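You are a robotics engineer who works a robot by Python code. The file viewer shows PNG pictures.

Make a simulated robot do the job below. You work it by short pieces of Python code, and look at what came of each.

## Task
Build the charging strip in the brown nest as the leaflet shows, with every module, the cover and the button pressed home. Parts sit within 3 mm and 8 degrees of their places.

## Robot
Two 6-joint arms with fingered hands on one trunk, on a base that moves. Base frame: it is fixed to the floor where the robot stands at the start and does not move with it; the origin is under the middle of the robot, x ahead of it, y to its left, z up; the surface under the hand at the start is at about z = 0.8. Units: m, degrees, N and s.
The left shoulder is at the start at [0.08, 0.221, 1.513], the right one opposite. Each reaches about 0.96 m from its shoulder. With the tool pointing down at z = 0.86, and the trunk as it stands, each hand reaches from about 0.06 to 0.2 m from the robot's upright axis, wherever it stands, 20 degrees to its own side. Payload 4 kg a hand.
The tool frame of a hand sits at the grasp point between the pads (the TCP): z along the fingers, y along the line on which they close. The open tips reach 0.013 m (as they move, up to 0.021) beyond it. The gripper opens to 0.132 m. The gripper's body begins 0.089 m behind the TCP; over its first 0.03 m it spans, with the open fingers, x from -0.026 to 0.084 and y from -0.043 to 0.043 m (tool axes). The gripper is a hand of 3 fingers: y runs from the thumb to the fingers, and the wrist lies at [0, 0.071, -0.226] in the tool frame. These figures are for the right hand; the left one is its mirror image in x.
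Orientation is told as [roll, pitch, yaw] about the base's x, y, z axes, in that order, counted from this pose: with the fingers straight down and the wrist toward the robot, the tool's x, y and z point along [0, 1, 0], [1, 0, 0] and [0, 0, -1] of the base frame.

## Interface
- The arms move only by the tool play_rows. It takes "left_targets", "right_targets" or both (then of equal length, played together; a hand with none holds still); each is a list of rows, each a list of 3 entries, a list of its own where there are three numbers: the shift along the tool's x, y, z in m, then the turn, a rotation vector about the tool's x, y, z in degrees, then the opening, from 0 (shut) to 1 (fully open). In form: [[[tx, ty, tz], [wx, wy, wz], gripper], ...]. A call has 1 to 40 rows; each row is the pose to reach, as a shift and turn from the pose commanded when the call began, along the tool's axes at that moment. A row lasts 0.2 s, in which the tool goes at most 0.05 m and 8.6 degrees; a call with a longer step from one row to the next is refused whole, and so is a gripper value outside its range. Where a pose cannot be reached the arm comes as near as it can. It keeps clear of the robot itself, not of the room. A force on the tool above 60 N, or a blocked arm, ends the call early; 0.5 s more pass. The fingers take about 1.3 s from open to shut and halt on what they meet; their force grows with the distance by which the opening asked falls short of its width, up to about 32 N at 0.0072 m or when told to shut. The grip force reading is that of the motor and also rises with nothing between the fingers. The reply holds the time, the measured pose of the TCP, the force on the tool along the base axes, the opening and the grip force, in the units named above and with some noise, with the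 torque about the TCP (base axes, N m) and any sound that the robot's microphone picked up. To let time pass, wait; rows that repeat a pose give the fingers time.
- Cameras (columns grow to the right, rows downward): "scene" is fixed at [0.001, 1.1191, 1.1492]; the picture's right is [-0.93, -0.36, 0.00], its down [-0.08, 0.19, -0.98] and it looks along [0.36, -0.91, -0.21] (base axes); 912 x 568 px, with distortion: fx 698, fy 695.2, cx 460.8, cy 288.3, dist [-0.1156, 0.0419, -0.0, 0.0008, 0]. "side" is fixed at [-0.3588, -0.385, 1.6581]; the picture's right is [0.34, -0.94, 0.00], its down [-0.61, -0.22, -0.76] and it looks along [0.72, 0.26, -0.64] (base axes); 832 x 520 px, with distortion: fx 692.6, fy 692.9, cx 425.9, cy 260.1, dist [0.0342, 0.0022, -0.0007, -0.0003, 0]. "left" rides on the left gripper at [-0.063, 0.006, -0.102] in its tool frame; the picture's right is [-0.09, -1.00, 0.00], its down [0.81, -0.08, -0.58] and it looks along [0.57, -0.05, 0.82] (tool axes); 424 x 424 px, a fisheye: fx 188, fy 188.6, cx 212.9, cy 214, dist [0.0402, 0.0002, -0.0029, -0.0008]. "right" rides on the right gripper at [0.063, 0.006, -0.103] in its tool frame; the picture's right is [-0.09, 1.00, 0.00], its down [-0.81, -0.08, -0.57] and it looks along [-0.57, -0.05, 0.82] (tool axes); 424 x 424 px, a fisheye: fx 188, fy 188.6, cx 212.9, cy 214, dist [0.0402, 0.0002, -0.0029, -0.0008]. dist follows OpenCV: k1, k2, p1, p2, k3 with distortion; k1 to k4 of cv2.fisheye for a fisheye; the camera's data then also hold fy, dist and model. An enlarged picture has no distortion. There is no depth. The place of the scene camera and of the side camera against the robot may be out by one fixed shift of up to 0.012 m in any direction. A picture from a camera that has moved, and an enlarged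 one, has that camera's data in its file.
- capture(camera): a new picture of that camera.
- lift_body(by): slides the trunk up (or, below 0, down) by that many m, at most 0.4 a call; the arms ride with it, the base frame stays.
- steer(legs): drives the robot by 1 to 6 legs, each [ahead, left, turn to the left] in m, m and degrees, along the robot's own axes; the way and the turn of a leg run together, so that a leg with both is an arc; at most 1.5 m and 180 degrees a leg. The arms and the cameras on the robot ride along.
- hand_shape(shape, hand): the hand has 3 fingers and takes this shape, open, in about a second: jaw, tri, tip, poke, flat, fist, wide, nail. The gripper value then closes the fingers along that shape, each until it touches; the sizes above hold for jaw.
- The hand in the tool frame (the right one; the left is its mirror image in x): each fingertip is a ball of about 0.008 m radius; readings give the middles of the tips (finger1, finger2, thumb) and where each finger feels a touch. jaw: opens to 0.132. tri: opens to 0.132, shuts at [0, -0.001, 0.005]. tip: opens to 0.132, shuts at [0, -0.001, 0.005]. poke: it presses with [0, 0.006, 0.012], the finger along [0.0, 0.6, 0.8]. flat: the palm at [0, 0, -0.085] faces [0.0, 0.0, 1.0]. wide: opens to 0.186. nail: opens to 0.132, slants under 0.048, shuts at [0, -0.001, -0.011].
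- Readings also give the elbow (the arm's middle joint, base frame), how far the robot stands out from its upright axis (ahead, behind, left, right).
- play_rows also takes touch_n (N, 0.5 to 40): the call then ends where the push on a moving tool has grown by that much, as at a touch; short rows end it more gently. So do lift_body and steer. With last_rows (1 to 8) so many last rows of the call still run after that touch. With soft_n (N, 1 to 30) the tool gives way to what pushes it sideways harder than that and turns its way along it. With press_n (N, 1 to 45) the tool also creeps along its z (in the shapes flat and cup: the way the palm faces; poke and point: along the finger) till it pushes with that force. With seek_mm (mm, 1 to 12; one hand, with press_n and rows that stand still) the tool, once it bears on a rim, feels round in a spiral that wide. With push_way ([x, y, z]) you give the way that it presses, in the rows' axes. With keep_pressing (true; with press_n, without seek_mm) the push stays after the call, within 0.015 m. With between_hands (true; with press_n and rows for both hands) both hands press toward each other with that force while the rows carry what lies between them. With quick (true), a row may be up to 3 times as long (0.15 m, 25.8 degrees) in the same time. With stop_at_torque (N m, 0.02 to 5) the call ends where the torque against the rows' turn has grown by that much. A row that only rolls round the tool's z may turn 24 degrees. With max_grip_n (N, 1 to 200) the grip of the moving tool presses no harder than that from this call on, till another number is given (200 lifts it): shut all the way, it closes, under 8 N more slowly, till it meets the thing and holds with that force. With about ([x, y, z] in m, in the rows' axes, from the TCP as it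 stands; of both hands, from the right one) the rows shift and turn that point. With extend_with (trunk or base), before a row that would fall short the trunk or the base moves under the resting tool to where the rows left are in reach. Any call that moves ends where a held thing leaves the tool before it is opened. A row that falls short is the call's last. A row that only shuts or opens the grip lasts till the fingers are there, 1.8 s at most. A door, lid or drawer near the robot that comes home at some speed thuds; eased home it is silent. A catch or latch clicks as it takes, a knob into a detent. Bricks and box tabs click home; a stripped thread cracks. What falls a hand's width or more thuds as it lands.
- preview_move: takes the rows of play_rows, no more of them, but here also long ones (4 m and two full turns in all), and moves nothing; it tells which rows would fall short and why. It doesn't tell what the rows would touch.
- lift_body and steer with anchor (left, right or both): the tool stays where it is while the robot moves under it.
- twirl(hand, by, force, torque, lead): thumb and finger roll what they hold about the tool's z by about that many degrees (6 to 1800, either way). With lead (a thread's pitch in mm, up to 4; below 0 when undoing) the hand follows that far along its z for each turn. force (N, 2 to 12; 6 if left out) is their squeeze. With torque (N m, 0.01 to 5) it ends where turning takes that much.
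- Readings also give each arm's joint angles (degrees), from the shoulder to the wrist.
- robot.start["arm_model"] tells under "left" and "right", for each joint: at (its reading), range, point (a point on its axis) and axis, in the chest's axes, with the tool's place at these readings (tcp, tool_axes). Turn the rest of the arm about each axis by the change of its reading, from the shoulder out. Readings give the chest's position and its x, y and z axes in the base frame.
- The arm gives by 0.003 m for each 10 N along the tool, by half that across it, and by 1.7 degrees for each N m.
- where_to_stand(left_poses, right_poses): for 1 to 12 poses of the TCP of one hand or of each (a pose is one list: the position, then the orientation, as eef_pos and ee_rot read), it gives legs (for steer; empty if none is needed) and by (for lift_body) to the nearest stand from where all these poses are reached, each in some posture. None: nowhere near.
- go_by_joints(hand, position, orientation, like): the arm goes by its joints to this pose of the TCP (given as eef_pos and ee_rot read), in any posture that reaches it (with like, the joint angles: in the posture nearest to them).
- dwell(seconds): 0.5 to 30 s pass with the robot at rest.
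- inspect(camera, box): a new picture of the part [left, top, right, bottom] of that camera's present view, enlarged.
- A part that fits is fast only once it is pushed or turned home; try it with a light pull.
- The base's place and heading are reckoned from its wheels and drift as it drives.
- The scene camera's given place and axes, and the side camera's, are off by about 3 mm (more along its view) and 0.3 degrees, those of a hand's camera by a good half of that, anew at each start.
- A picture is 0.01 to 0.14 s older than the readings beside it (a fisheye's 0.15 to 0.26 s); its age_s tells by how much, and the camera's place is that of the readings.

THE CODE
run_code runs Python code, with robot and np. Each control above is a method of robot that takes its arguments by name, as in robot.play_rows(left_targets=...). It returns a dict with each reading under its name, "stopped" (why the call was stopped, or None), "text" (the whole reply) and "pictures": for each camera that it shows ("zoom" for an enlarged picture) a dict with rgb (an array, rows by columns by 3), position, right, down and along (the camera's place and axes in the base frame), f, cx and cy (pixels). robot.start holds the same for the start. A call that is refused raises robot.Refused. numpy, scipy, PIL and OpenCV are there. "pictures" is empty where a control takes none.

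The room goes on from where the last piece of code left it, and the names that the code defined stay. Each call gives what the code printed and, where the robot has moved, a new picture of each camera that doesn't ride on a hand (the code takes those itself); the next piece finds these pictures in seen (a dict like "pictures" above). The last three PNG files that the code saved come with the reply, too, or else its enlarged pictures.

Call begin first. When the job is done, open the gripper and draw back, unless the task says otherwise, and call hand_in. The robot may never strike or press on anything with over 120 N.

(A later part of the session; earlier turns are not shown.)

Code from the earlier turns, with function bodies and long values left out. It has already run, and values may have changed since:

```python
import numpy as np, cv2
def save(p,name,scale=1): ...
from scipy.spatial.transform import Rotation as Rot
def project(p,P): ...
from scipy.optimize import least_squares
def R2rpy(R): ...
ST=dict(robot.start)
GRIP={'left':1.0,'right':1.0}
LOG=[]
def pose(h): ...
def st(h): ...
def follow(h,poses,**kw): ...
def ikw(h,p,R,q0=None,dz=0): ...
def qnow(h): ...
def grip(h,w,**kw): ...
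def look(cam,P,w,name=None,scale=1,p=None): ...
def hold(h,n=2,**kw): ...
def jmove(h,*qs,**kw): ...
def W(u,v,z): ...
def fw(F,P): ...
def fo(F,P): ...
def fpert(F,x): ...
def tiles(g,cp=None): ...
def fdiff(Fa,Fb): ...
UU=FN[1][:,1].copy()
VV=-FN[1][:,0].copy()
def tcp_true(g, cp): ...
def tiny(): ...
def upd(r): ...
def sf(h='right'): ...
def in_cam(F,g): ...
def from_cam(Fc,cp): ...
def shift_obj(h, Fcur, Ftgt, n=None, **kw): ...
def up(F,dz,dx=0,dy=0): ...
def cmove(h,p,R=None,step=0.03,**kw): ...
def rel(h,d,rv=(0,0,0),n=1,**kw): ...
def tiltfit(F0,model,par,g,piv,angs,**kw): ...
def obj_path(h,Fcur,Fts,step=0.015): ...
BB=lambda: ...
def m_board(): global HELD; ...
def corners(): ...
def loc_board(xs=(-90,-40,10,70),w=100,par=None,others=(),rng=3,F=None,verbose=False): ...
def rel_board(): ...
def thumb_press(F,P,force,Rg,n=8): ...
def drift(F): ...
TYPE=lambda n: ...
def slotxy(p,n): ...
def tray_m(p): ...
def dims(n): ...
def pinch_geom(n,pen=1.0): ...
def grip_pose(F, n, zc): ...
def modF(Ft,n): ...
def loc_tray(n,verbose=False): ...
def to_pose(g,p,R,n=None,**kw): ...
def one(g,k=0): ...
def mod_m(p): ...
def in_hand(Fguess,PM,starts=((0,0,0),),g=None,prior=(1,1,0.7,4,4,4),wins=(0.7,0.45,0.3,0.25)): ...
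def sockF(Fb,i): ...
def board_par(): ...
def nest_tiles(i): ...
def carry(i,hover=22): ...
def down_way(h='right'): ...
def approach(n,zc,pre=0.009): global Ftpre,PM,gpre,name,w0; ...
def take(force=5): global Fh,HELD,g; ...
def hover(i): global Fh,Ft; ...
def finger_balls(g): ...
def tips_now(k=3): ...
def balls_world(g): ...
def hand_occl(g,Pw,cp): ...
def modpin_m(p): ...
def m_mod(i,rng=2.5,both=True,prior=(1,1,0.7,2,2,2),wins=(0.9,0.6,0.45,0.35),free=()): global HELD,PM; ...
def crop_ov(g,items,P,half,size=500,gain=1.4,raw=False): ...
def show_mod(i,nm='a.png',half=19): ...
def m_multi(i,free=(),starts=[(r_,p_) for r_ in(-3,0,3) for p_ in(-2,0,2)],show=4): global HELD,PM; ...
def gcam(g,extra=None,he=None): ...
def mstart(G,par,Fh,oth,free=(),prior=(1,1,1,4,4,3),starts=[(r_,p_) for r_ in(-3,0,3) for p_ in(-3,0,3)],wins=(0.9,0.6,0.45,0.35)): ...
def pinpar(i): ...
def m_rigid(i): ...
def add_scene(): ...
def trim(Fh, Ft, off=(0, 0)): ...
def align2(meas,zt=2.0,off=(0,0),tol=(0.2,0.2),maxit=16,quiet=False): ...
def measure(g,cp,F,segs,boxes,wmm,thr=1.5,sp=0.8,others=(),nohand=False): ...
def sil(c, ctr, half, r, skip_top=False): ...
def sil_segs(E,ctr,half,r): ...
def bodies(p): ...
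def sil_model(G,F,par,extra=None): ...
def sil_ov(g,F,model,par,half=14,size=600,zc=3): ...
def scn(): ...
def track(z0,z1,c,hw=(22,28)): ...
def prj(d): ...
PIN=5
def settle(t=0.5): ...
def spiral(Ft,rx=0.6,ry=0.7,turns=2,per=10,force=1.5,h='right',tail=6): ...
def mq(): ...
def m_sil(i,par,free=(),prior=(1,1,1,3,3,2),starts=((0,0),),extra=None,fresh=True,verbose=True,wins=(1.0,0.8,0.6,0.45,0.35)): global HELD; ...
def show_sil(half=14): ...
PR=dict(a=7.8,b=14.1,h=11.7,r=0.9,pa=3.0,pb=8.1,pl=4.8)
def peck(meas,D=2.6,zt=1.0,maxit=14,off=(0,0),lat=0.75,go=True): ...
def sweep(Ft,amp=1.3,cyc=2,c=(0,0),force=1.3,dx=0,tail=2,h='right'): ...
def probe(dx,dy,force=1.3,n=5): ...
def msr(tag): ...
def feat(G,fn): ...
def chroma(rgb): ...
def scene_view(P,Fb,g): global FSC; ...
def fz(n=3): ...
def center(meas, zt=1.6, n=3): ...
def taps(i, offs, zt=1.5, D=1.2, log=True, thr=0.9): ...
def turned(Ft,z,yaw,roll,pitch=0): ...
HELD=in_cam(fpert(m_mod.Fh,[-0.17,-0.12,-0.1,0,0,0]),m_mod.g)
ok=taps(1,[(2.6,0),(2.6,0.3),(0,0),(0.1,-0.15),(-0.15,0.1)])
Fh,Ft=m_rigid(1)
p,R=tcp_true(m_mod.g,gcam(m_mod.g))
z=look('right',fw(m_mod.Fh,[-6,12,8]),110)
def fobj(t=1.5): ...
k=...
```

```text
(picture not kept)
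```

```python
Ft=center(lambda:m_rigid(1),zt=1.8,n=2)
cur=np.zeros(2)
for o in[(0,2.2),(0,-2.2),(0,0),(0.9,0),(1.8,0),(2.6,0),(0.3,0)]:
    o=np.array(o,float); rel('right',Ft[1]@np.r_[o-cur,1.2]*1e-3); cur=o; rel('right',[0,0,-0.0012]); f0=fobj(0.8)
    rel('right',[0,0,-0.0026]); f1=fobj(0.8)-f0; d1=mq()[:3]
    rel('right',[0,0,-0.0013]); f2=fobj(0.8)-f0; d2=mq()[:3]
    print(o,f1.round(1),d1.round(2),'|',f2.round(1),d2.round(2),ST['right_moment'])
    if f2[2]<1.0: break
    rel('right',[0,0,0.0039])
tiny()
```

```text
centre offs [[0.67, -0.27, 1.81], [0.54, -0.33, 1.69]] rot [0.2 0.  0.1]
[0.  2.2] [0.5 0.3 1.5] [-0.1   2.4  -0.32] | [0.2 0.3 2.9] [-0.27  2.41 -0.69] [0.0, 0.02, -0.02]
[ 0.  -2.2] [-0.1 -0.4  0.4] [ 0.23 -2.53 -0.04] | [ 0.2 -0.3  2.3] [ 0.27 -2.06 -0.55] [0.03, 0.04, 0.01]
[0. 0.] [-0.5  0.2  1. ] [0.28 0.33 0.09] | [-0.2  0.2  2.6] [ 0.1   0.3  -1.11] [0.03, 0.03, -0.02]
[0.9 0. ] [ 0.2 -0.6  2. ] [0.75 0.2  0.05] | [ 0.4 -0.3  3.6] [ 0.65  0.23 -1.04] [0.04, 0.01, -0.02]
[1.8 0. ] [ 0.2 -0.1  1.8] [1.3  0.06 0.  ] | [0.2 0.  2.3] [ 1.21  0.06 -0.83] [0.03, 0.0, 0.0]
[2.6 0. ] [-0.3  0.   0.4] [ 2.58  0.67 -0.26] | [-0.2  0.1  1.8] [ 2.47  0.67 -1.34] [-0.01, 0.01, -0.01]
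[0.3 0. ] [0.1 0.  0.1] [0.6  0.21 0.02] | [ 0.7 -0.4  0.1] [ 0.51  0.17 -1.11] [0.07, 0.01, -0.01]
at 997 s; pictures: scene, side, t.png
```

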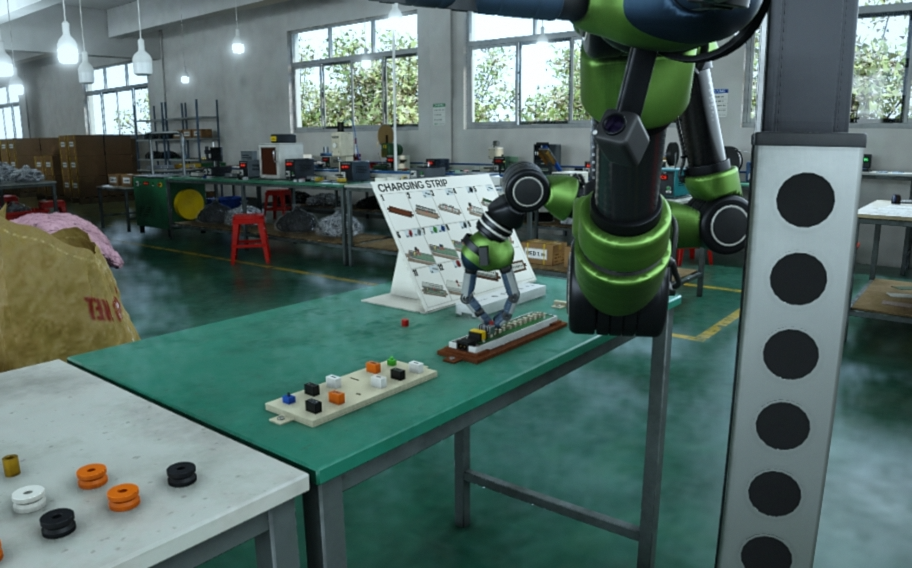

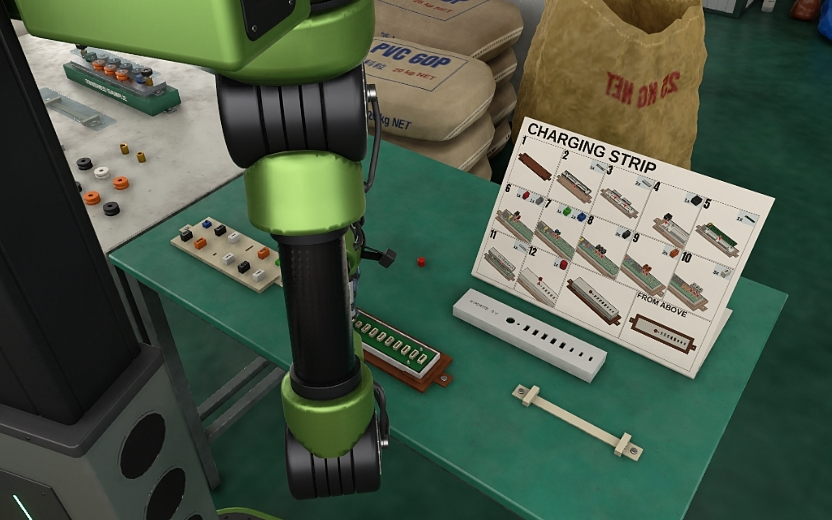

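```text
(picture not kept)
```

```python
Fh,Ft=m_rigid(1); add_scene(); show_mod(1,'b.png',half=17)
r=hold('right',12,press_n=3,push_way=down_way()); sf()
Fh,Ft=m_rigid(1); print('rigid',fdiff(Ft,Fh).round(2),ST['right_mean force']); add_scene(); show_mod(1,half=17)
```

```text
pos [0.3754 0.0154 0.8388] F [0.0, -0.4, 2.3] M [-0.01, -0.01, 0.0] op 0.0018 gf 0.2 touch [[0.0078, 0.0086, 0.0141], [-0.0086, 0.0072, 0.0049], [-0.002, -0.0048, 0.005]]
rigid [ 0.77  0.17 -6.22  0.22 -0.03  0.05] [0.81, -0.87, 2.55]
at 1001 s; pictures: scene, side, b.png, a.png
```

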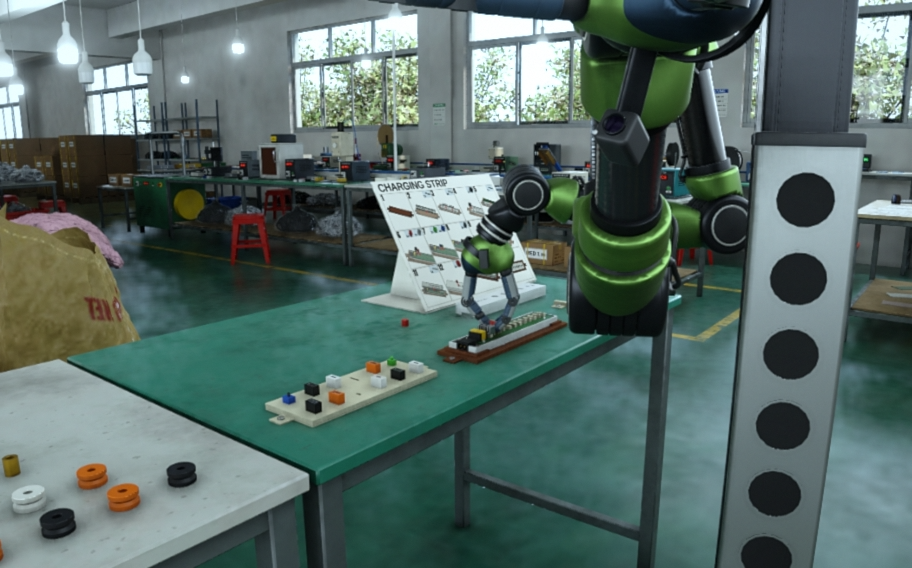

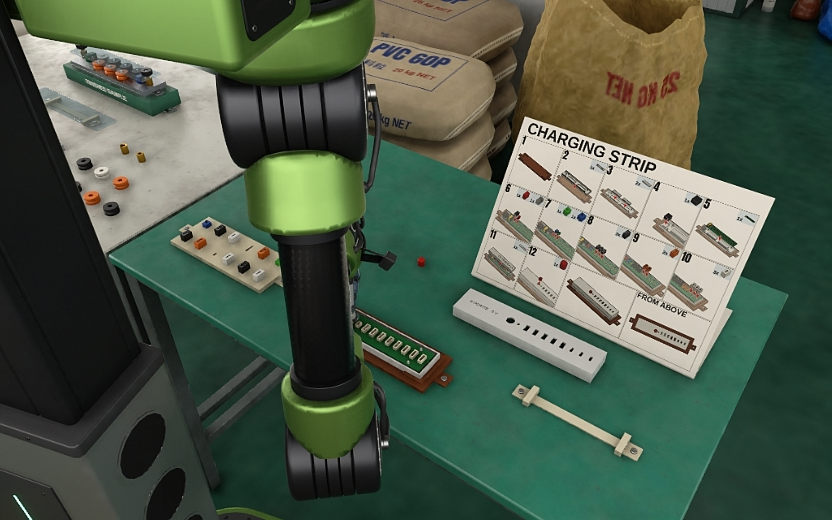

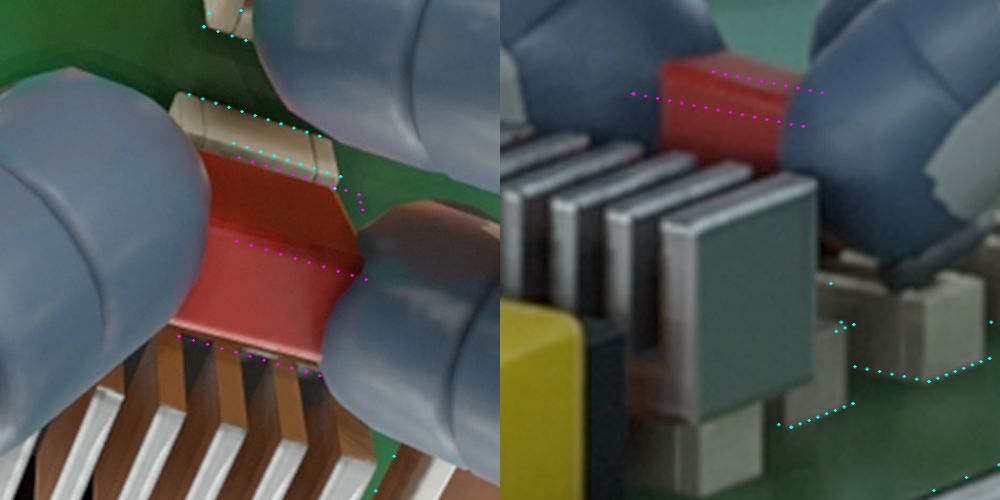

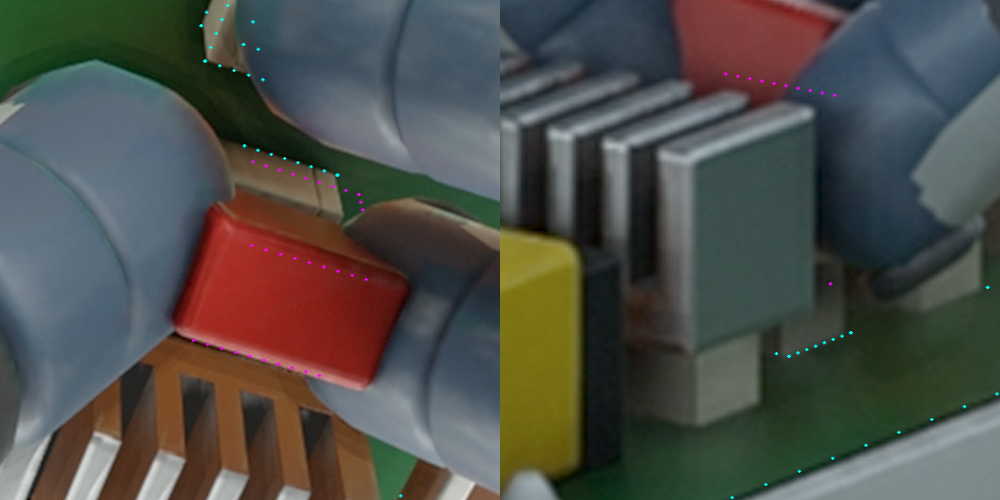

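```python
for l in LOG[-8:]: print(l['time_s'],l['right_eef_pos'],l.get('right_mean force'),l['right_opening'],l['right_grasp_force'],np.round(np.array(l['right_fingertips'])*1e3,1).tolist(),l.get('right_touch'))
print(GRIP)
g=m_mod.g; p,R=tcp_true(g,gcam(g)); Ft=sockF(m_mod.Fb,1)
for t in np.array(ST['right_fingertips']): print(fo(Ft,p+R@t).round(1))
save(np.hstack([crop_ov(g_,[],fw(Ft,[0,0,9]),22,640,raw=True) for g_ in m_mod.G]),'a.png')
```

```text
993.8 [0.3744, 0.016, 0.8466] [0.24, 0.16, 0.18] 0.0076 6.5 [[11.7, 8.2, 3.1], [-12.3, 10.7, 4.2], [0.3, -9.6, 2.8]] [None, [-0.0099, 0.0062, 0.0026], [-0.0026, -0.0076, 0.0044]]
994.7 [0.3745, 0.016, 0.8467] [-0.02, 0.14, 0.15] 0.0076 7.1 [[11.7, 8.2, 3.1], [-12.3, 10.7, 4.2], [0.3, -9.6, 2.8]] [None, [-0.0098, 0.0072, 0.0036], [-0.0019, -0.0074, 0.0047]]
995.1 [0.3755, 0.0166, 0.8456] None 0.0076 7.1 [[11.7, 8.2, 3.1], [-12.3, 10.7, 4.2], [0.3, -9.6, 2.8]] [None, [-0.008, 0.0058, 0.0023], [-0.0021, -0.0061, 0.0035]]
995.9 [0.3753, 0.0161, 0.8455] [-0.36, -0.34, 0.19] 0.0076 7.0 [[11.7, 8.2, 3.1], [-12.3, 10.7, 4.2], [0.3, -9.6, 2.8]] [None, [-0.0091, 0.0061, 0.0033], [-0.0021, -0.0067, 0.004]]
996.8 [0.3753, 0.0162, 0.8457] [0.03, -0.14, 0.35] 0.0052 3.2 [[11.7, 8.2, 3.1], [-11.9, 11.4, 4.9], [0.3, -8.9, 4.1]] [None, [-0.0092, 0.0073, 0.004], [-0.0025, -0.0057, 0.0043]]
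997.7 [0.3764, 0.0151, 0.8461] [0.31, -0.07, 0.66] 0.005 2.1 [[11.9, 10.6, 4.8], [-12.2, 10.6, 5.5], [0.2, -11.0, 3.8]] [None, [-0.0092, 0.0068, 0.0043], [-0.0032, -0.0049, 0.0041]]
1000.2 [0.3754, 0.0154, 0.8388] [0.13, -0.16, 1.13] 0.0018 0.2 [[12.8, 9.9, 4.6], [-11.6, 11.0, 6.5], [-0.5, -9.2, 3.6]] [[0.0078, 0.0086, 0.0141], [-0.0086, 0.0072, 0.0049], [-0.002, -0.0048, 0.005]]
1001.1 [0.3754, 0.0154, 0.8388] [0.81, -0.87, 2.55] 0.0018 1.5 [[12.8, 9.9, 4.6], [-11.6, 11.0, 6.5], [-0.5, -9.2, 3.6]] [[0.0071, 0.0081, 0.0139], [-0.0093, 0.0067, 0.0049], [-0.0022, -0.0052, 0.0044]]
{'left': 1.0, 'right': 0.040907856908785074}
[21.8  1.2  8.5]
[  0.6 -10.9   6.4]
[ 1.3 12.3  7.9]
at 1001 s; pictures: a.png
```

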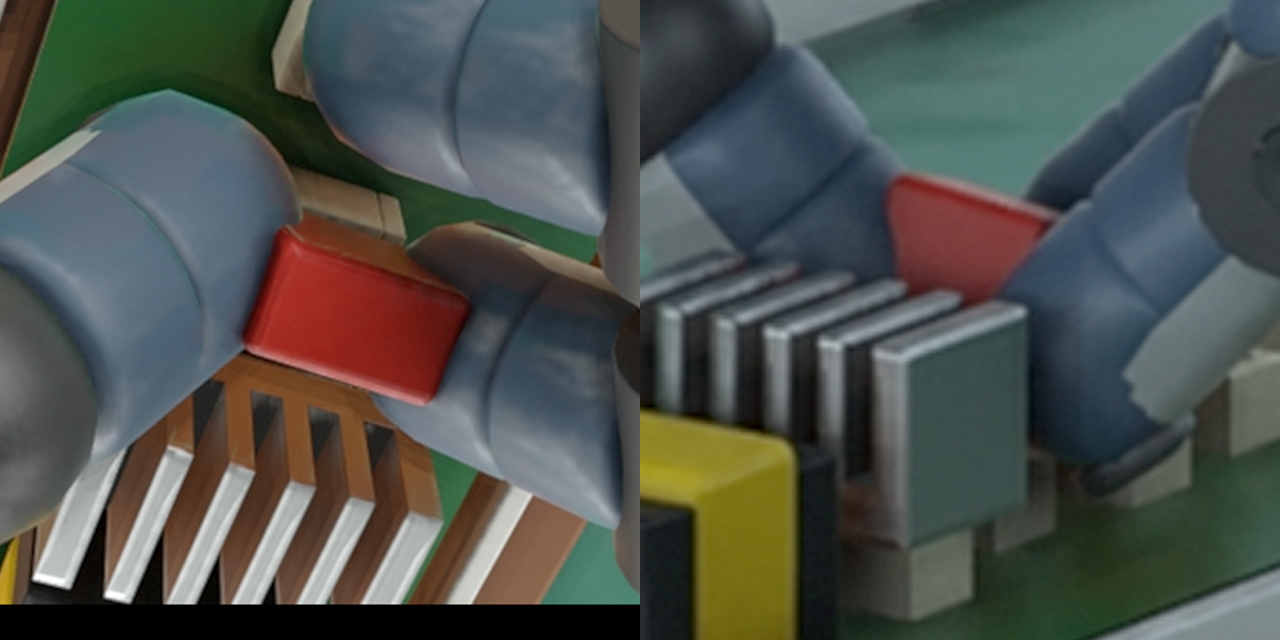

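```python
G=m_mod.G; F0c=fw(Ft,[0,0,9])
def crop_ray(g_,uv,half=22,size=640,P=F0c):
    t=tiles(g_)[0]; c=project(t,np.array([P]))[0]; ppm=t['f']/np.linalg.norm(P-t['position'])/1e3; hw=half*ppm; s=size/(2*hw)
    return np.array(uv,float)/s+c-hw
th=tiles(G[0])[0]; ts=tiles(G[1])[0]
# corners of the top face (virtual sharp corners)
obs_h={(-1,1):(239,346),(1,1):(285,224),(1,-1):(474,297),(-1,-1):(432,408)}
obs_s={(-1,1):(898-640,176)}
line_s=[(950-640,188),(1040-640,217)]
def resid(x):
    F=fpert(Ft,x); r=[]
    for k,uv in obs_h.items(): r+=list(project(th,fw(F,[[k[0]*3.85,k[1]*6.9,16.6]]))[0]-crop_ray(G[0],uv))
    for k,uv in obs_s.items(): r+=list((project(ts,fw(F,[[k[0]*3.85,k[1]*6.9,16.6]]))[0]-crop_ray(G[1],uv))*2)
    a,b=project(ts,fw(F,[[-3.85,6.9,16.6],[-3.85,-6.9,16.6]])); n=np.array([-(b-a)[1],(b-a)[0]]); n/=np.linalg.norm(n)
    for uv in line_s: r.append(2*(crop_ray(G[1],uv)-a)@n)
    # near long bottom edge in the hand view
    a,b=project(th,fw(F,[[3.8,6.9,5.2],[3.8,-6.9,5.2]])); n=np.array([-(b-a)[1],(b-a)[0]]); n/=np.linalg.norm(n)
    for uv in[(310,210),(400,242)]: r.append((crop_ray(G[0],uv)-a)@n)
    return np.array(r)
s=least_squares(resid,[0,0,0,5,18,0]); print(s.x.round(2),s.fun.round(1))
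Fp=fpert(Ft,s.x); Fm=up(Fp,5)
ims=[]
for g_ in G:
    g2=dict(g_); g2['balls']=np.array([[0,0,0,0.001]]); ims.append(crop_ov(g2,[(Fm,modpin_m,dict(PR,pl=5))],F0c,22,640))
save(np.hstack(ims),'a.png')
```

```text
[ 0.14  0.94  0.49  3.46 17.47 -3.85] [ 0.4 -2.8  0.   3.4  1.7  0.3 -0.8 -2.4 -1.3 -0.7 -0.9  0.8 -0.5 -0.7]
at 1001 s; pictures: a.png
```

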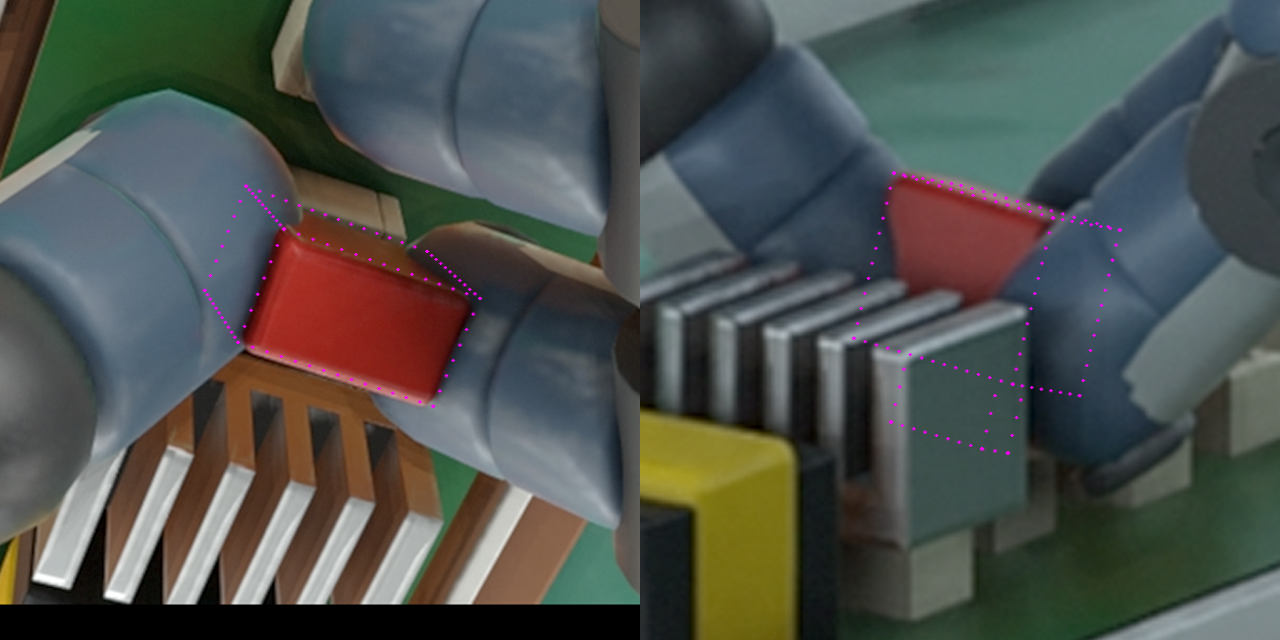

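```python
for l in LOG:
    if 675<l['time_s']<704.5 and 'right_mean force' in l: print(l['time_s'],l['right_eef_pos'],np.round(l['right_mean force'],2),l['right_opening'])
print()
for l in LOG:
    if 946<l['time_s']<997: print(l['time_s'],l['right_eef_pos'],np.round(l.get('right_mean force',[0,0,0]),1),l['right_opening'],l['right_grasp_force'],np.round(np.array(l['right_touch'][1:],float)*1e3,1).tolist()) if 'right_mean force' in l else None
```

```text
675.1 [0.3772, 0.0159, 0.8568] [-0.37  0.03 -0.07] 0.0085
675.6 [0.3772, 0.0159, 0.8568] [ 0.44 -0.19 -0.18] 0.0085
676.7 [0.376, 0.0141, 0.8472] [-0.05 -0.3   1.09] 0.0085
677.6 [0.3772, 0.0157, 0.8487] [ 0.15 -0.04 -0.59] 0.0085
678.6 [0.3777, 0.0158, 0.8469] [ 0.   -0.49  0.92] 0.0084
679.5 [0.3754, 0.0164, 0.8486] [ 0.11 -0.07 -0.22] 0.0084
680.5 [0.3771, 0.0162, 0.8485] [ 0.13 -0.23  1.25] 0.0084
681.4 [0.377, 0.017, 0.8478] [ 0.22 -0.13 -0.23] 0.0084
682.4 [0.3756, 0.0175, 0.8479] [-0.11 -0.38  1.12] 0.0084
683.4 [0.3769, 0.0169, 0.8484] [ 0.   -0.24 -0.04] 0.0084
684.4 [0.3779, 0.0168, 0.8478] [ 0.01 -0.46  1.37] 0.0084
685.4 [0.3766, 0.0166, 0.8484] [-0.17  0.12 -0.08] 0.0084
686.4 [0.3767, 0.0166, 0.8482] [ 0.53 -0.6   1.04] 0.0084
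687.4 [0.3765, 0.0164, 0.8486] [-0.1   0.34 -0.25] 0.0084
688.5 [0.3761, 0.0169, 0.8486] [-0.02  0.1  -0.05] 0.0084
689.0 [0.3772, 0.0163, 0.8486] [ 0.51 -0.25  0.2 ] 0.0084
689.9 [0.3766, 0.0158, 0.8476] [-0.01 -0.12  1.38] 0.0084
690.8 [0.3769, 0.0154, 0.8481] [-0.02  0.27 -0.38] 0.0084
691.8 [0.3765, 0.0163, 0.8491] [-0.42 -0.2   0.48] 0.0084
693.0 [0.3774, 0.0154, 0.8492] [-0.16  0.   -0.06] 0.0084
693.9 [0.3766, 0.0158, 0.8476] [ 0.17 -0.07  0.45] 0.0084
694.9 [0.3749, 0.0165, 0.8463] [ 0.18 -0.15  1.6 ] 0.0084
695.9 [0.3769, 0.0151, 0.8476] [ 0.13 -0.09 -0.3 ] 0.0084
696.8 [0.377, 0.015, 0.8467] [ 0.03 -0.05  1.45] 0.0084
697.8 [0.3769, 0.0146, 0.8466] [-0.06 -0.59  0.54] 0.0084
698.7 [0.3774, 0.0143, 0.8461] [-0.52 -0.26  2.04] 0.0084
699.7 [0.3766, 0.0153, 0.8485] [ 0.05  0.05 -0.79] 0.0084
700.9 [0.3774, 0.0168, 0.8496] [ 0.02 -0.33 -0.33] 0.0084
701.9 [0.3772, 0.0162, 0.8487] [ 0.12 -0.23  0.6 ] 0.0084
703.9 [0.3763, 0.0166, 0.8469] [-0.13 -0.09  1.38] 0.0084
704.4 [0.3767, 0.0164, 0.8465] [ 0.62 -0.03  1.03] 0.0084

946.8 [0.3747, 0.0168, 0.8482] [-0.   0.3  0.1] 0.0086 7.9 [[-9.2, 7.8, 4.6], [-2.9, -4.8, 4.0]]
948.2 [0.3753, 0.0166, 0.8506] [ 0.1 -0.1 -0.1] 0.0086 7.0 [[-8.5, 7.8, 3.3], [-2.7, -5.5, 3.9]]
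950.5 [0.3768, 0.0182, 0.8489] [-0.1  0.1 -0.1] 0.0086 7.1 [[-8.4, 7.8, 4.6], [-3.5, -5.3, 3.8]]
951.9 [0.377, 0.0174, 0.8448] [ 0.1 -0.4  1.4] 0.0087 6.8 [[-9.8, 6.9, 4.3], [-3.0, -4.8, 4.6]]
952.8 [0.377, 0.0174, 0.8448] [0.2 0.  1.7] 0.0087 6.2 [[-9.5, 8.3, 4.2], [-3.0, -5.3, 4.0]]
954.0 [0.3775, 0.0175, 0.8452] [ 0.2 -0.1  2.7] 0.0087 7.1 [[-8.6, 7.6, 4.3], [-3.2, -4.7, 3.9]]
954.9 [0.3776, 0.0175, 0.8452] [ 0.2 -0.5  3. ] 0.0087 7.3 [[-8.9, 7.9, 4.2], [-3.0, -4.8, 4.0]]
957.5 [0.374, 0.0174, 0.848] [ 0.1  0.1 -0.1] 0.0087 6.7 [[-9.2, 7.7, 4.3], [-3.4, -4.8, 4.4]]
958.8 [0.3739, 0.0174, 0.8454] [-0.3  0.3  0.3] 0.0087 7.0 [[-9.3, 8.4, 4.3], [-2.7, -4.8, 4.6]]
959.7 [0.3739, 0.0174, 0.8454] [ 0.2 -0.   0.5] 0.0087 6.5 [[-9.0, 7.3, 3.5], [-3.6, -4.9, 4.2]]
960.8 [0.3744, 0.0172, 0.8449] [-0.3  0.   2.2] 0.0087 6.7 [[-9.2, 7.9, 5.0], [-3.2, -5.1, 3.5]]
961.7 [0.3744, 0.0172, 0.8449] [-0.6  0.   2.2] 0.0087 6.7 [[-8.1, 8.4, 3.7], [-2.7, -4.7, 4.0]]
964.3 [0.3759, 0.0179, 0.8481] [ 0.  -0.3  0.4] 0.0087 6.8 [[-8.6, 8.3, 4.5], [-2.3, -4.5, 4.7]]
965.5 [0.3752, 0.0163, 0.8463] [0.4 0.1 1.3] 0.0087 6.9 [[-9.0, 7.5, 3.4], [-3.2, -5.2, 4.5]]
966.4 [0.3752, 0.0163, 0.8463] [ 0.2 -0.4  1.6] 0.0087 7.0 [[-8.9, 7.9, 4.0], [-2.8, -5.1, 3.7]]
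968.0 [0.3756, 0.0181, 0.8453] [ 0.3 -0.2  2.9] 0.0087 7.1 [[-9.1, 8.5, 4.7], [-3.1, -4.4, 4.2]]
968.9 [0.3756, 0.0181, 0.8453] [-0.2 -0.2  2.9] 0.0087 6.9 [[-9.1, 8.1, 3.3], [-2.9, -4.0, 4.5]]
971.2 [0.3747, 0.0153, 0.8493] [ 0.4 -0.  -0.2] 0.0086 6.8 [[-9.2, 8.1, 3.5], [-3.2, -5.0, 4.0]]
972.6 [0.3747, 0.0163, 0.8474] [-0.2 -0.1  1.8] 0.0086 7.0 [[-10.3, 8.1, 4.2], [-2.3, -5.0, 4.1]]
973.5 [0.3747, 0.0163, 0.8474] [ 0.3 -0.2  1.6] 0.0086 6.9 [[-9.5, 8.7, 3.9], [-3.0, -4.7, 3.3]]
974.8 [0.376, 0.0162, 0.8453] [ 0.  -0.3  3.4] 0.0087 6.7 [[-8.8, 8.6, 3.5], [-3.4, -4.9, 4.0]]
975.7 [0.376, 0.0162, 0.8453] [ 0.1 -0.2  3.1] 0.0087 7.0 [[-8.5, 7.5, 4.2], [-2.9, -4.7, 3.9]]
978.6 [0.3751, 0.0147, 0.8483] [ 0.2  0.2 -0.3] 0.0086 7.0 [[-8.9, 8.1, 4.0], [-3.4, -4.1, 4.9]]
979.8 [0.3747, 0.0163, 0.8456] [0.1 0.  1.6] 0.0086 6.8 [[-9.6, 8.0, 3.7], [-2.7, -5.3, 4.0]]
980.7 [0.3747, 0.0163, 0.8456] [-0.   0.3  1. ] 0.0086 6.9 [[-8.9, 7.9, 4.0], [-3.2, -5.2, 4.1]]
981.9 [0.3744, 0.0157, 0.845] [ 0.2 -0.   2. ] 0.0086 7.9 [[-8.5, 8.2, 3.8], [-3.4, -5.2, 3.9]]
982.8 [0.3761, 0.0161, 0.8453] [ 0.2 -0.1  2.8] 0.0087 6.8 [[-9.4, 8.2, 4.2], [-2.8, -4.9, 3.8]]
985.4 [0.3752, 0.0148, 0.8476] [ 0.  -0.1  0.2] 0.0073 7.1 [[-9.4, 6.7, 3.3], [-1.9, -7.3, 3.9]]
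986.7 [0.3754, 0.0147, 0.8457] [0.1 0.2 0.6] 0.0076 7.0 [[-8.1, 6.0, 4.1], [-2.0, -6.9, 2.5]]
987.6 [0.3754, 0.0147, 0.8457] [0.2 0.2 0.7] 0.0076 7.2 [[-7.5, 5.9, 3.6], [-2.0, -6.9, 3.8]]
988.8 [0.3756, 0.0154, 0.8443] [0.2 0.1 2. ] 0.0076 6.9 [[-9.1, 5.2, 2.9], [-1.3, -6.9, 4.3]]
989.7 [0.3756, 0.0154, 0.8442] [-0.  0.  2.] 0.0076 7.0 [[-9.4, 6.0, 2.1], [-2.1, -7.1, 4.6]]
992.5 [0.375, 0.017, 0.8487] [0.2 0.2 0.1] 0.0076 7.1 [[-9.7, 6.3, 3.1], [-2.0, -5.8, 4.2]]
993.8 [0.3744, 0.016, 0.8466] [0.2 0.2 0.2] 0.0076 6.5 [[-9.9, 6.2, 2.6], [-2.6, -7.6, 4.4]]
994.7 [0.3745, 0.016, 0.8467] [-0.   0.1  0.2] 0.0076 7.1 [[-9.8, 7.2, 3.6], [-1.9, -7.4, 4.7]]
995.9 [0.3753, 0.0161, 0.8455] [-0.4 -0.3  0.2] 0.0076 7.0 [[-9.1, 6.1, 3.3], [-2.1, -6.7, 4.0]]
996.8 [0.3753, 0.0162, 0.8457] [ 0.  -0.1  0.4] 0.0052 3.2 [[-9.2, 7.3, 4.0], [-2.5, -5.7, 4.3]]
at 1001 s; pictures: none, as the robot has not moved
```

```python
def where(t0,t1,f0,f1):
    A=[];b=[];Fs=[]
    for l in LOG:
        if t0<l['time_s']<t1 and 'right_mean force' in l and f0<l['right_mean force'][2]<f1:
            F=Ft[1].T@np.array(l['right_mean force']); M=Ft[1].T@np.array(l['right_moment']); Fs.append(F)
            A+=[[0,F[2]],[-F[2],0]]; b+=[M[0]+(-0.012)*F[1],M[1]-(-0.012)*F[0]]
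    if not A: return
    A=np.array(A); x,res,_,_=np.linalg.lstsq(A,np.array(b),rcond=None); sd=0.02/np.sqrt((A[:,1]**2).sum())
    print(t0,t1,f0,f1,'n',len(Fs),'contact XY in socket frame',(x*1e3+[5.2,4.1]).round(1),'+-',round(sd*1e3,1),'meanF',np.mean(Fs,0).round(2))
M0=np.mean([l['right_moment'] for l in LOG if 676<l['time_s']<980 and 'right_mean force' in l and abs(l['right_mean force'][2])<0.4],0); print('free moment',M0.round(4))
where(676,940,0.8,2.6); where(676,760,0.8,2.6); where(790,820,0.8,2.6); where(820,877,0.8,2.6); where(920,932,0.8,2.6); where(963,983,0.8,4); where(877,886,2.6,7); where(950,956,0.8,4); where(957,963,0.8,4); where(909,919,1,5)
```

```text
free moment [0.0028 0.0033 0.0024]
676 940 0.8 2.6 n 62 contact XY in socket frame [-1.9 -0.5] +- 1.4 meanF [0.13 0.03 1.7 ]
676 760 0.8 2.6 n 18 contact XY in socket frame [ 2.8 -0.2] +- 3.4 meanF [ 0.22 -0.    1.34]
790 820 0.8 2.6 n 11 contact XY in socket frame [ 1.1 -1.3] +- 4.3 meanF [0.04 0.19 1.33]
820 877 0.8 2.6 n 21 contact XY in socket frame [-2.9 -0.1] +- 2.0 meanF [ 0.17 -0.13  2.18]
920 932 0.8 2.6 n 6 contact XY in socket frame [-6.7 -5. ] +- 4.7 meanF [0.05 0.16 1.7 ]
963 983 0.8 4 n 12 contact XY in socket frame [-3.7 -4.3] +- 2.5 meanF [0.06 0.13 2.17]
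877 886 2.6 7 n 5 contact XY in socket frame [ 1.3 -1. ] +- 1.9 meanF [0.38 0.2  4.5 ]
950 956 0.8 4 n 4 contact XY in socket frame [ 2.7 -2. ] +- 4.3 meanF [0.21 0.22 2.2 ]
957 963 0.8 4 n 2 contact XY in socket frame [ 0.6 -4.4] +- 6.4 meanF [ 0.11 -0.39  2.23]
909 919 1 5 n 2 contact XY in socket frame [-3.9  6.2] +- 4.4 meanF [0.08 0.49 3.12]
at 1001 s; pictures: none, as the robot has not moved
```

```python
def tipinfo(): print('   op',ST['right_opening'],'gf',ST['right_grasp_force'],np.round(np.array(ST['right_fingertips'])*1e3,1).tolist(),ST.get('right_touch'),ST.get('right_mean force'))
grip('right',0.0,max_grip_n=4); tipinfo(); hold('right',4); tipinfo()
def two(i,half=22,z=9,size=500):
    m_rigid(i); add_scene(); return np.hstack([crop_ov(g_,[],fw(sockF(m_mod.Fb,i),[0,0,z]),half,size,raw=True) for g_ in m_mod.G])
save(two(1),'a.png')
```

```text
op 0.0021 gf 3.8 [[12.0, 7.6, 4.1], [-12.3, 11.9, 5.1], [0.0, -6.6, 3.2]] [[0.0092, 0.0058, 0.0128], [-0.0107, 0.008, 0.0048], [-0.0023, -0.0032, 0.0042]] [0.59, -0.28, 2.41]
   op 0.0019 gf 4.0 [[11.9, 6.7, 3.9], [-12.3, 11.9, 5.1], [0.0, -6.6, 3.2]] [[0.0089, 0.0059, 0.0129], [-0.0104, 0.0086, 0.0049], [-0.0021, -0.0039, 0.0031]] [-0.51, 0.19, 1.85]
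at 1004 s; pictures: scene, side, a.png
```

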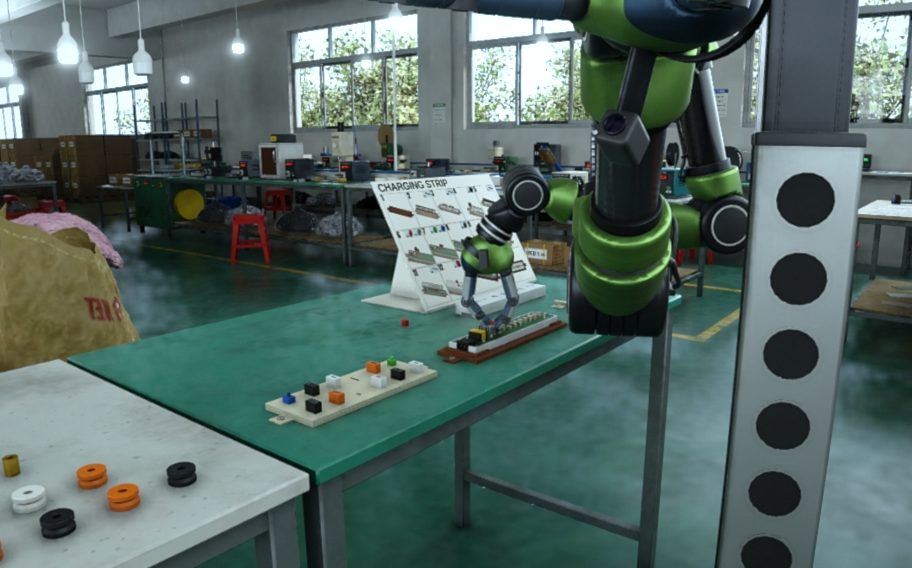

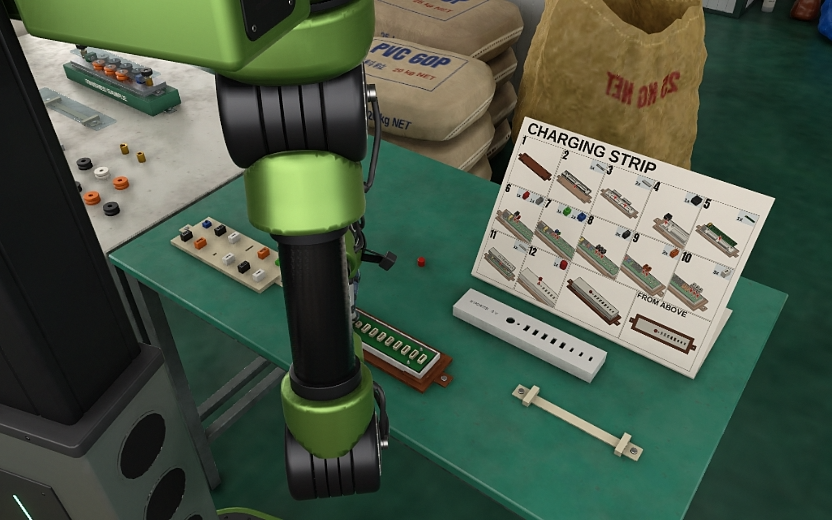

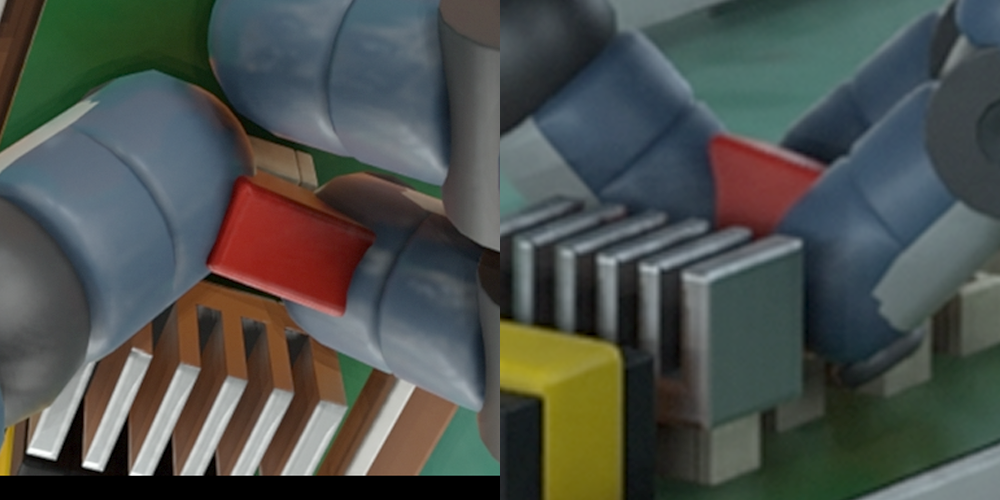

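```python
rel('right',[0,0,0.003],n=3); hold('right',3); tipinfo()
rel('right',[0,0,0.022],n=6); hold('right',3); tipinfo()
m_rigid(1); add_scene(); g=m_mod.g; p,R=tcp_true(g,gcam(g)); Pm=p+R@np.array([-0.006,0.002,0.002])
save(np.hstack([crop_ov(g_,[],Pm,22,600,raw=True) for g_ in m_mod.G]),'a.png'); st('right'); st('left')
```

```text
op 0.0021 gf 4.1 [[11.9, 6.7, 3.9], [-12.3, 11.9, 5.1], [0.0, -6.6, 3.2]] [None, [-0.01, 0.0084, 0.0039], [-0.0022, -0.0043, 0.0043]] [-0.06, 0.04, 0.03]
   op 0.0021 gf 3.9 [[11.9, 6.7, 3.9], [-12.3, 11.9, 5.1], [0.0, -6.6, 3.2]] [None, [-0.0097, 0.0084, 0.0048], [-0.0018, -0.004, 0.0036]] [0.17, 0.07, -0.17]
right [0.3763 0.0166 0.864 ] [1.0, -4.6, -169.3] F [-0.6, 0.9, 0.4] M [0.0, 0.0, -0.02] op 0.0021 gf 4.1 q [-26.5, -21.5, 0.0, 131.9, -10.0, -76.4, -165.2] ch [0.0362, 0.1277, 1.3734]
left [0.0716 0.8933 1.2133] [86.2, -10.6, -20.6] F [0.3, -0.1, -0.5] M [0.01, -0.01, 0.01] op 0.132 gf 0.0 q [100.9, 4.6, 0.0, 135.6, -8.8, -60.3, -78.5] ch [0.0362, 0.1277, 1.3734]
at 1009 s; pictures: scene, side, a.png
```

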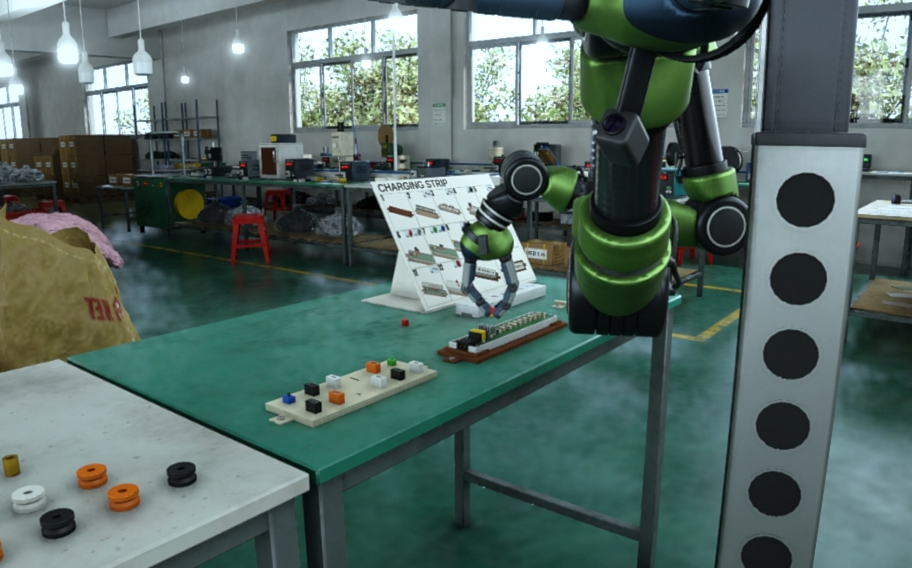

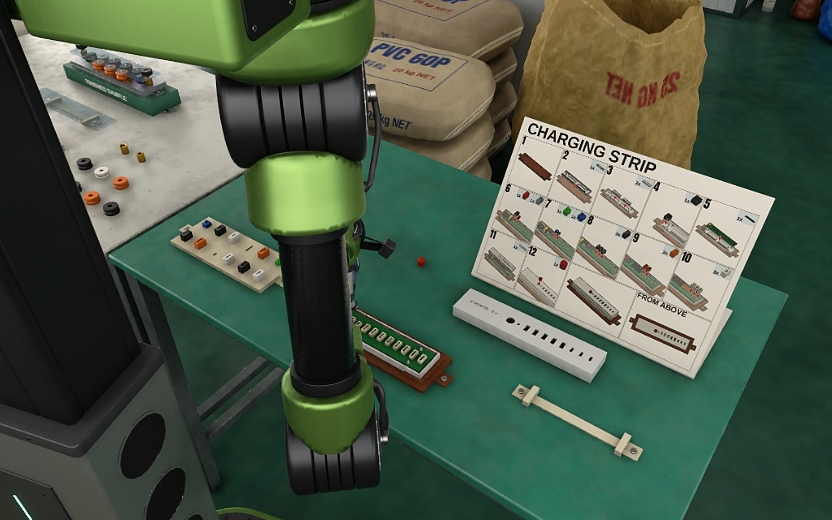

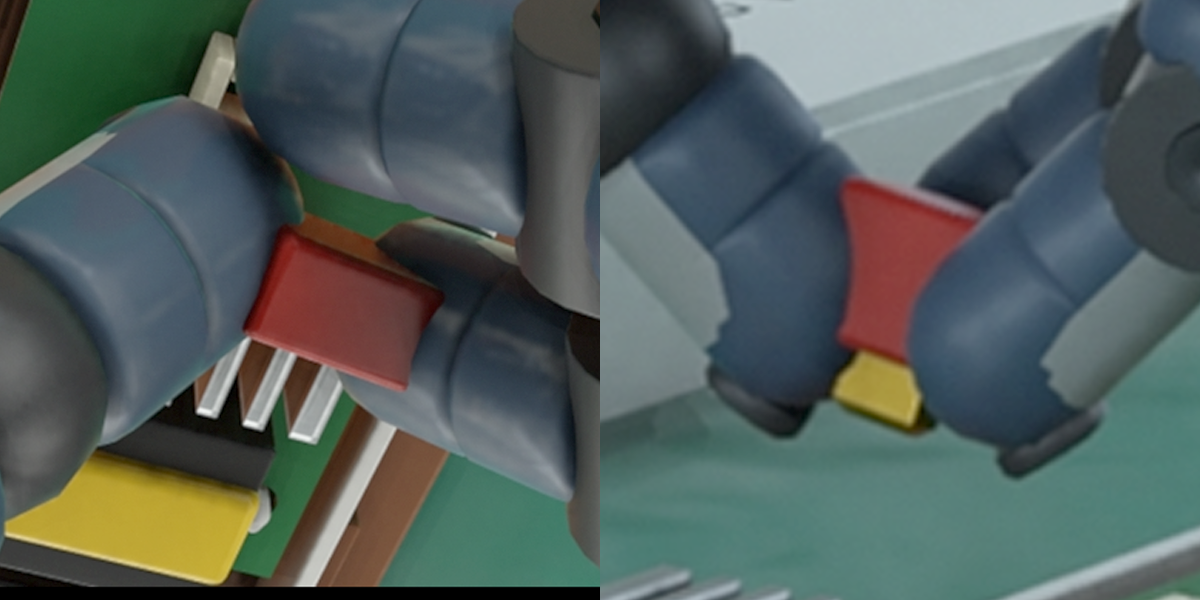

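```python
UU3=np.r_[UU[:2],0]; VV3=np.r_[VV[:2],0]; Z3=np.array([0,0,1.])
Mtop=np.array(W(0.47,0.27,0.885))
def RL(inc=33,yaw=0):
    z=-VV3*np.cos(np.radians(inc))-Z3*np.sin(np.radians(inc)); y=-UU3; R=np.c_[np.cross(y,z),y,z]
    return Rot.from_euler('z',yaw,degrees=True).as_matrix()@R
THL=np.array([0,-0.075,0.004])
for yw in(0,15):
  for back in(0,0.08):
    R=RL(33,yw); p=Mtop+[0,0,0.009+back*0.5]-R@THL+VV3*back
    for q0 in([20,0,0,110,90,-90,0],[20,0,0,110,-90,90,0],[20,0,0,110,-90,-90,0],[20,0,0,110,90,90,0],qnow('left')):
        q,e=ikw('left',p,R,np.array(q0,float)); print(yw,back,q.round(0),round(e,4))
print(ST['left_fingertips'],R2rpy(RL()))
```

```text
0 0 [  3.  -9.   0. 105.  64. -70. 172.] 0.023
0 0 [   2.   -8.    0.  108. -121.   70.   -1.] 0.0
0 0 [  3.  -9.   0. 105.  64. -70. 172.] 0.023
0 0 [-37. -30.   0. 123. 164.  25.  70.] 0.1832
0 0 [  -1.   -8.    0.  112.   53.  -70. -172.] 0.03
0 0.08 [ 16.  -3.   0. 106.  66. -83. 172.] 0.0263
0 0.08 [  14.   -3.    0.  109. -118.   84.   -1.] 0.0
0 0.08 [ 16.  -3.   0. 106.  66. -83. 172.] 0.0263
0 0.08 [-31. -33.   0. 132. 164.  31.  65.] 0.2285
0 0.08 [  11.   -2.    0.  113.   57.  -85. -172.] 0.0353
15 0 [  -4.  -17.    0.  116.   49.  -53. -168.] 0.0
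15 0 [  -4.  -17.    0.  116. -131.   53.   12.] 0.0
15 0 [  -4.  -17.    0.  116. -131.   53.   12.] 0.0
15 0 [-34. -28.   0. 122. 164.  26.  76.] 0.1169
15 0 [  -4.  -17.    0.  116.   49.  -53. -168.] 0.0
15 0.08 [  11.  -12.    0.  118.   55.  -69. -172.] 0.0
15 0.08 [  11.  -12.    0.  118. -125.   69.    8.] 0.0
15 0.08 [  11.  -12.    0.  118. -125.   69.    8.] 0.0
15 0.08 [-27. -31.   0. 130. 164.  31.  72.] 0.1627
15 0.08 [  11.  -12.    0.  118.   55.  -69. -172.] 0.0
[[-0.0118, 0.0751, 0.004], [0.0121, 0.0741, 0.0052], [-0.0003, -0.075, 0.0048]] [ 57.     0.   164.02]
at 1009 s; pictures: none, as the robot has not moved
```

```python
p,R=pose('right'); R2=Rot.from_euler('z',4,degrees=True).as_matrix()@R
pr=Mtop-R2@np.array([-0.004,0.002,-0.005]); print(pr)
cmove('right',np.r_[p[:2],0.885]); cmove('right',pr,R2); st('right'); tipinfo()
q=qnow('left').copy(); q[0]=55; jmove('left',q); st('left')
Rl=RL(33,0); pw=Mtop+[0,0,0.16]-Rl@THL+VV3*0.20
qw,e=ikw('left',pw,Rl,np.array([20,0,0,109,-118,84,0.])); print(pw,qw.round(0),e)
try:
    r=upd(robot.go_by_joints(hand='left',position=[float(x) for x in pw],orientation=[float(x) for x in R2rpy(Rl)],like=[float(x) for x in qw]))
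except Exception as ex: print('refused',ex)
st('left'); st('right'); tipinfo()
```

```text
[0.5288 0.1266 0.8799]
right [0.5308 0.1245 0.8792] [0.9, -4.8, -165.4] F [-0.3, -0.1, 0.5] M [-0.01, 0.03, -0.01] op 0.0025 gf 4.4 q [-29.8, 8.1, 0.0, 105.6, -9.5, -79.6, -166.4] ch [0.0373, 0.1289, 1.3733]
   op 0.0025 gf 4.4 [[11.9, 6.7, 3.9], [-12.4, 10.3, 5.6], [0.0, -6.6, 3.2]] [None, [-0.0092, 0.0078, 0.0041], [-0.0021, -0.0046, 0.0035]] [-0.1, -0.17, -0.23]
left [0.4746 0.7571 1.2137] [86.4, -10.7, -66.5] F [-0.5, 0.0, 0.4] M [0.0, 0.01, -0.01] op 0.132 gf 0.1 q [55.5, 4.2, 0.0, 136.3, -8.3, -60.4, -78.7] ch [0.0378, 0.1284, 1.3733]
[0.5101 0.3463 1.0472] [  28.   13.    0.  110. -112.  102.    8.] 1.5253829847938992e-10
left [0.5096 0.3451 1.0472] [56.9, -0.2, 163.8] F [0.7, -0.1, -0.1] M [0.02, -0.02, -0.01] op 0.132 gf 0.0 q [27.8, 12.6, 0.0, 110.7, -111.6, 102.4, 8.5] ch [0.0384, 0.1273, 1.3735]
right [0.5305 0.1261 0.8787] [0.9, -4.5, -165.3] F [0.0, -0.1, 0.4] M [0.03, 0.0, -0.03] op 0.0025 gf 3.7 q [-30.1, 7.8, 0.0, 106.0, -9.7, -79.4, -166.2] ch [0.0384, 0.1273, 1.3735]
   op 0.0025 gf 3.7 [[11.9, 6.7, 3.9], [-12.4, 10.3, 5.6], [0.0, -6.6, 3.2]] [None, [-0.0096, 0.008, 0.005], [-0.0025, -0.0039, 0.0039]] [-0.1, -0.17, -0.23]
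at 1019 s; pictures: scene, side
```

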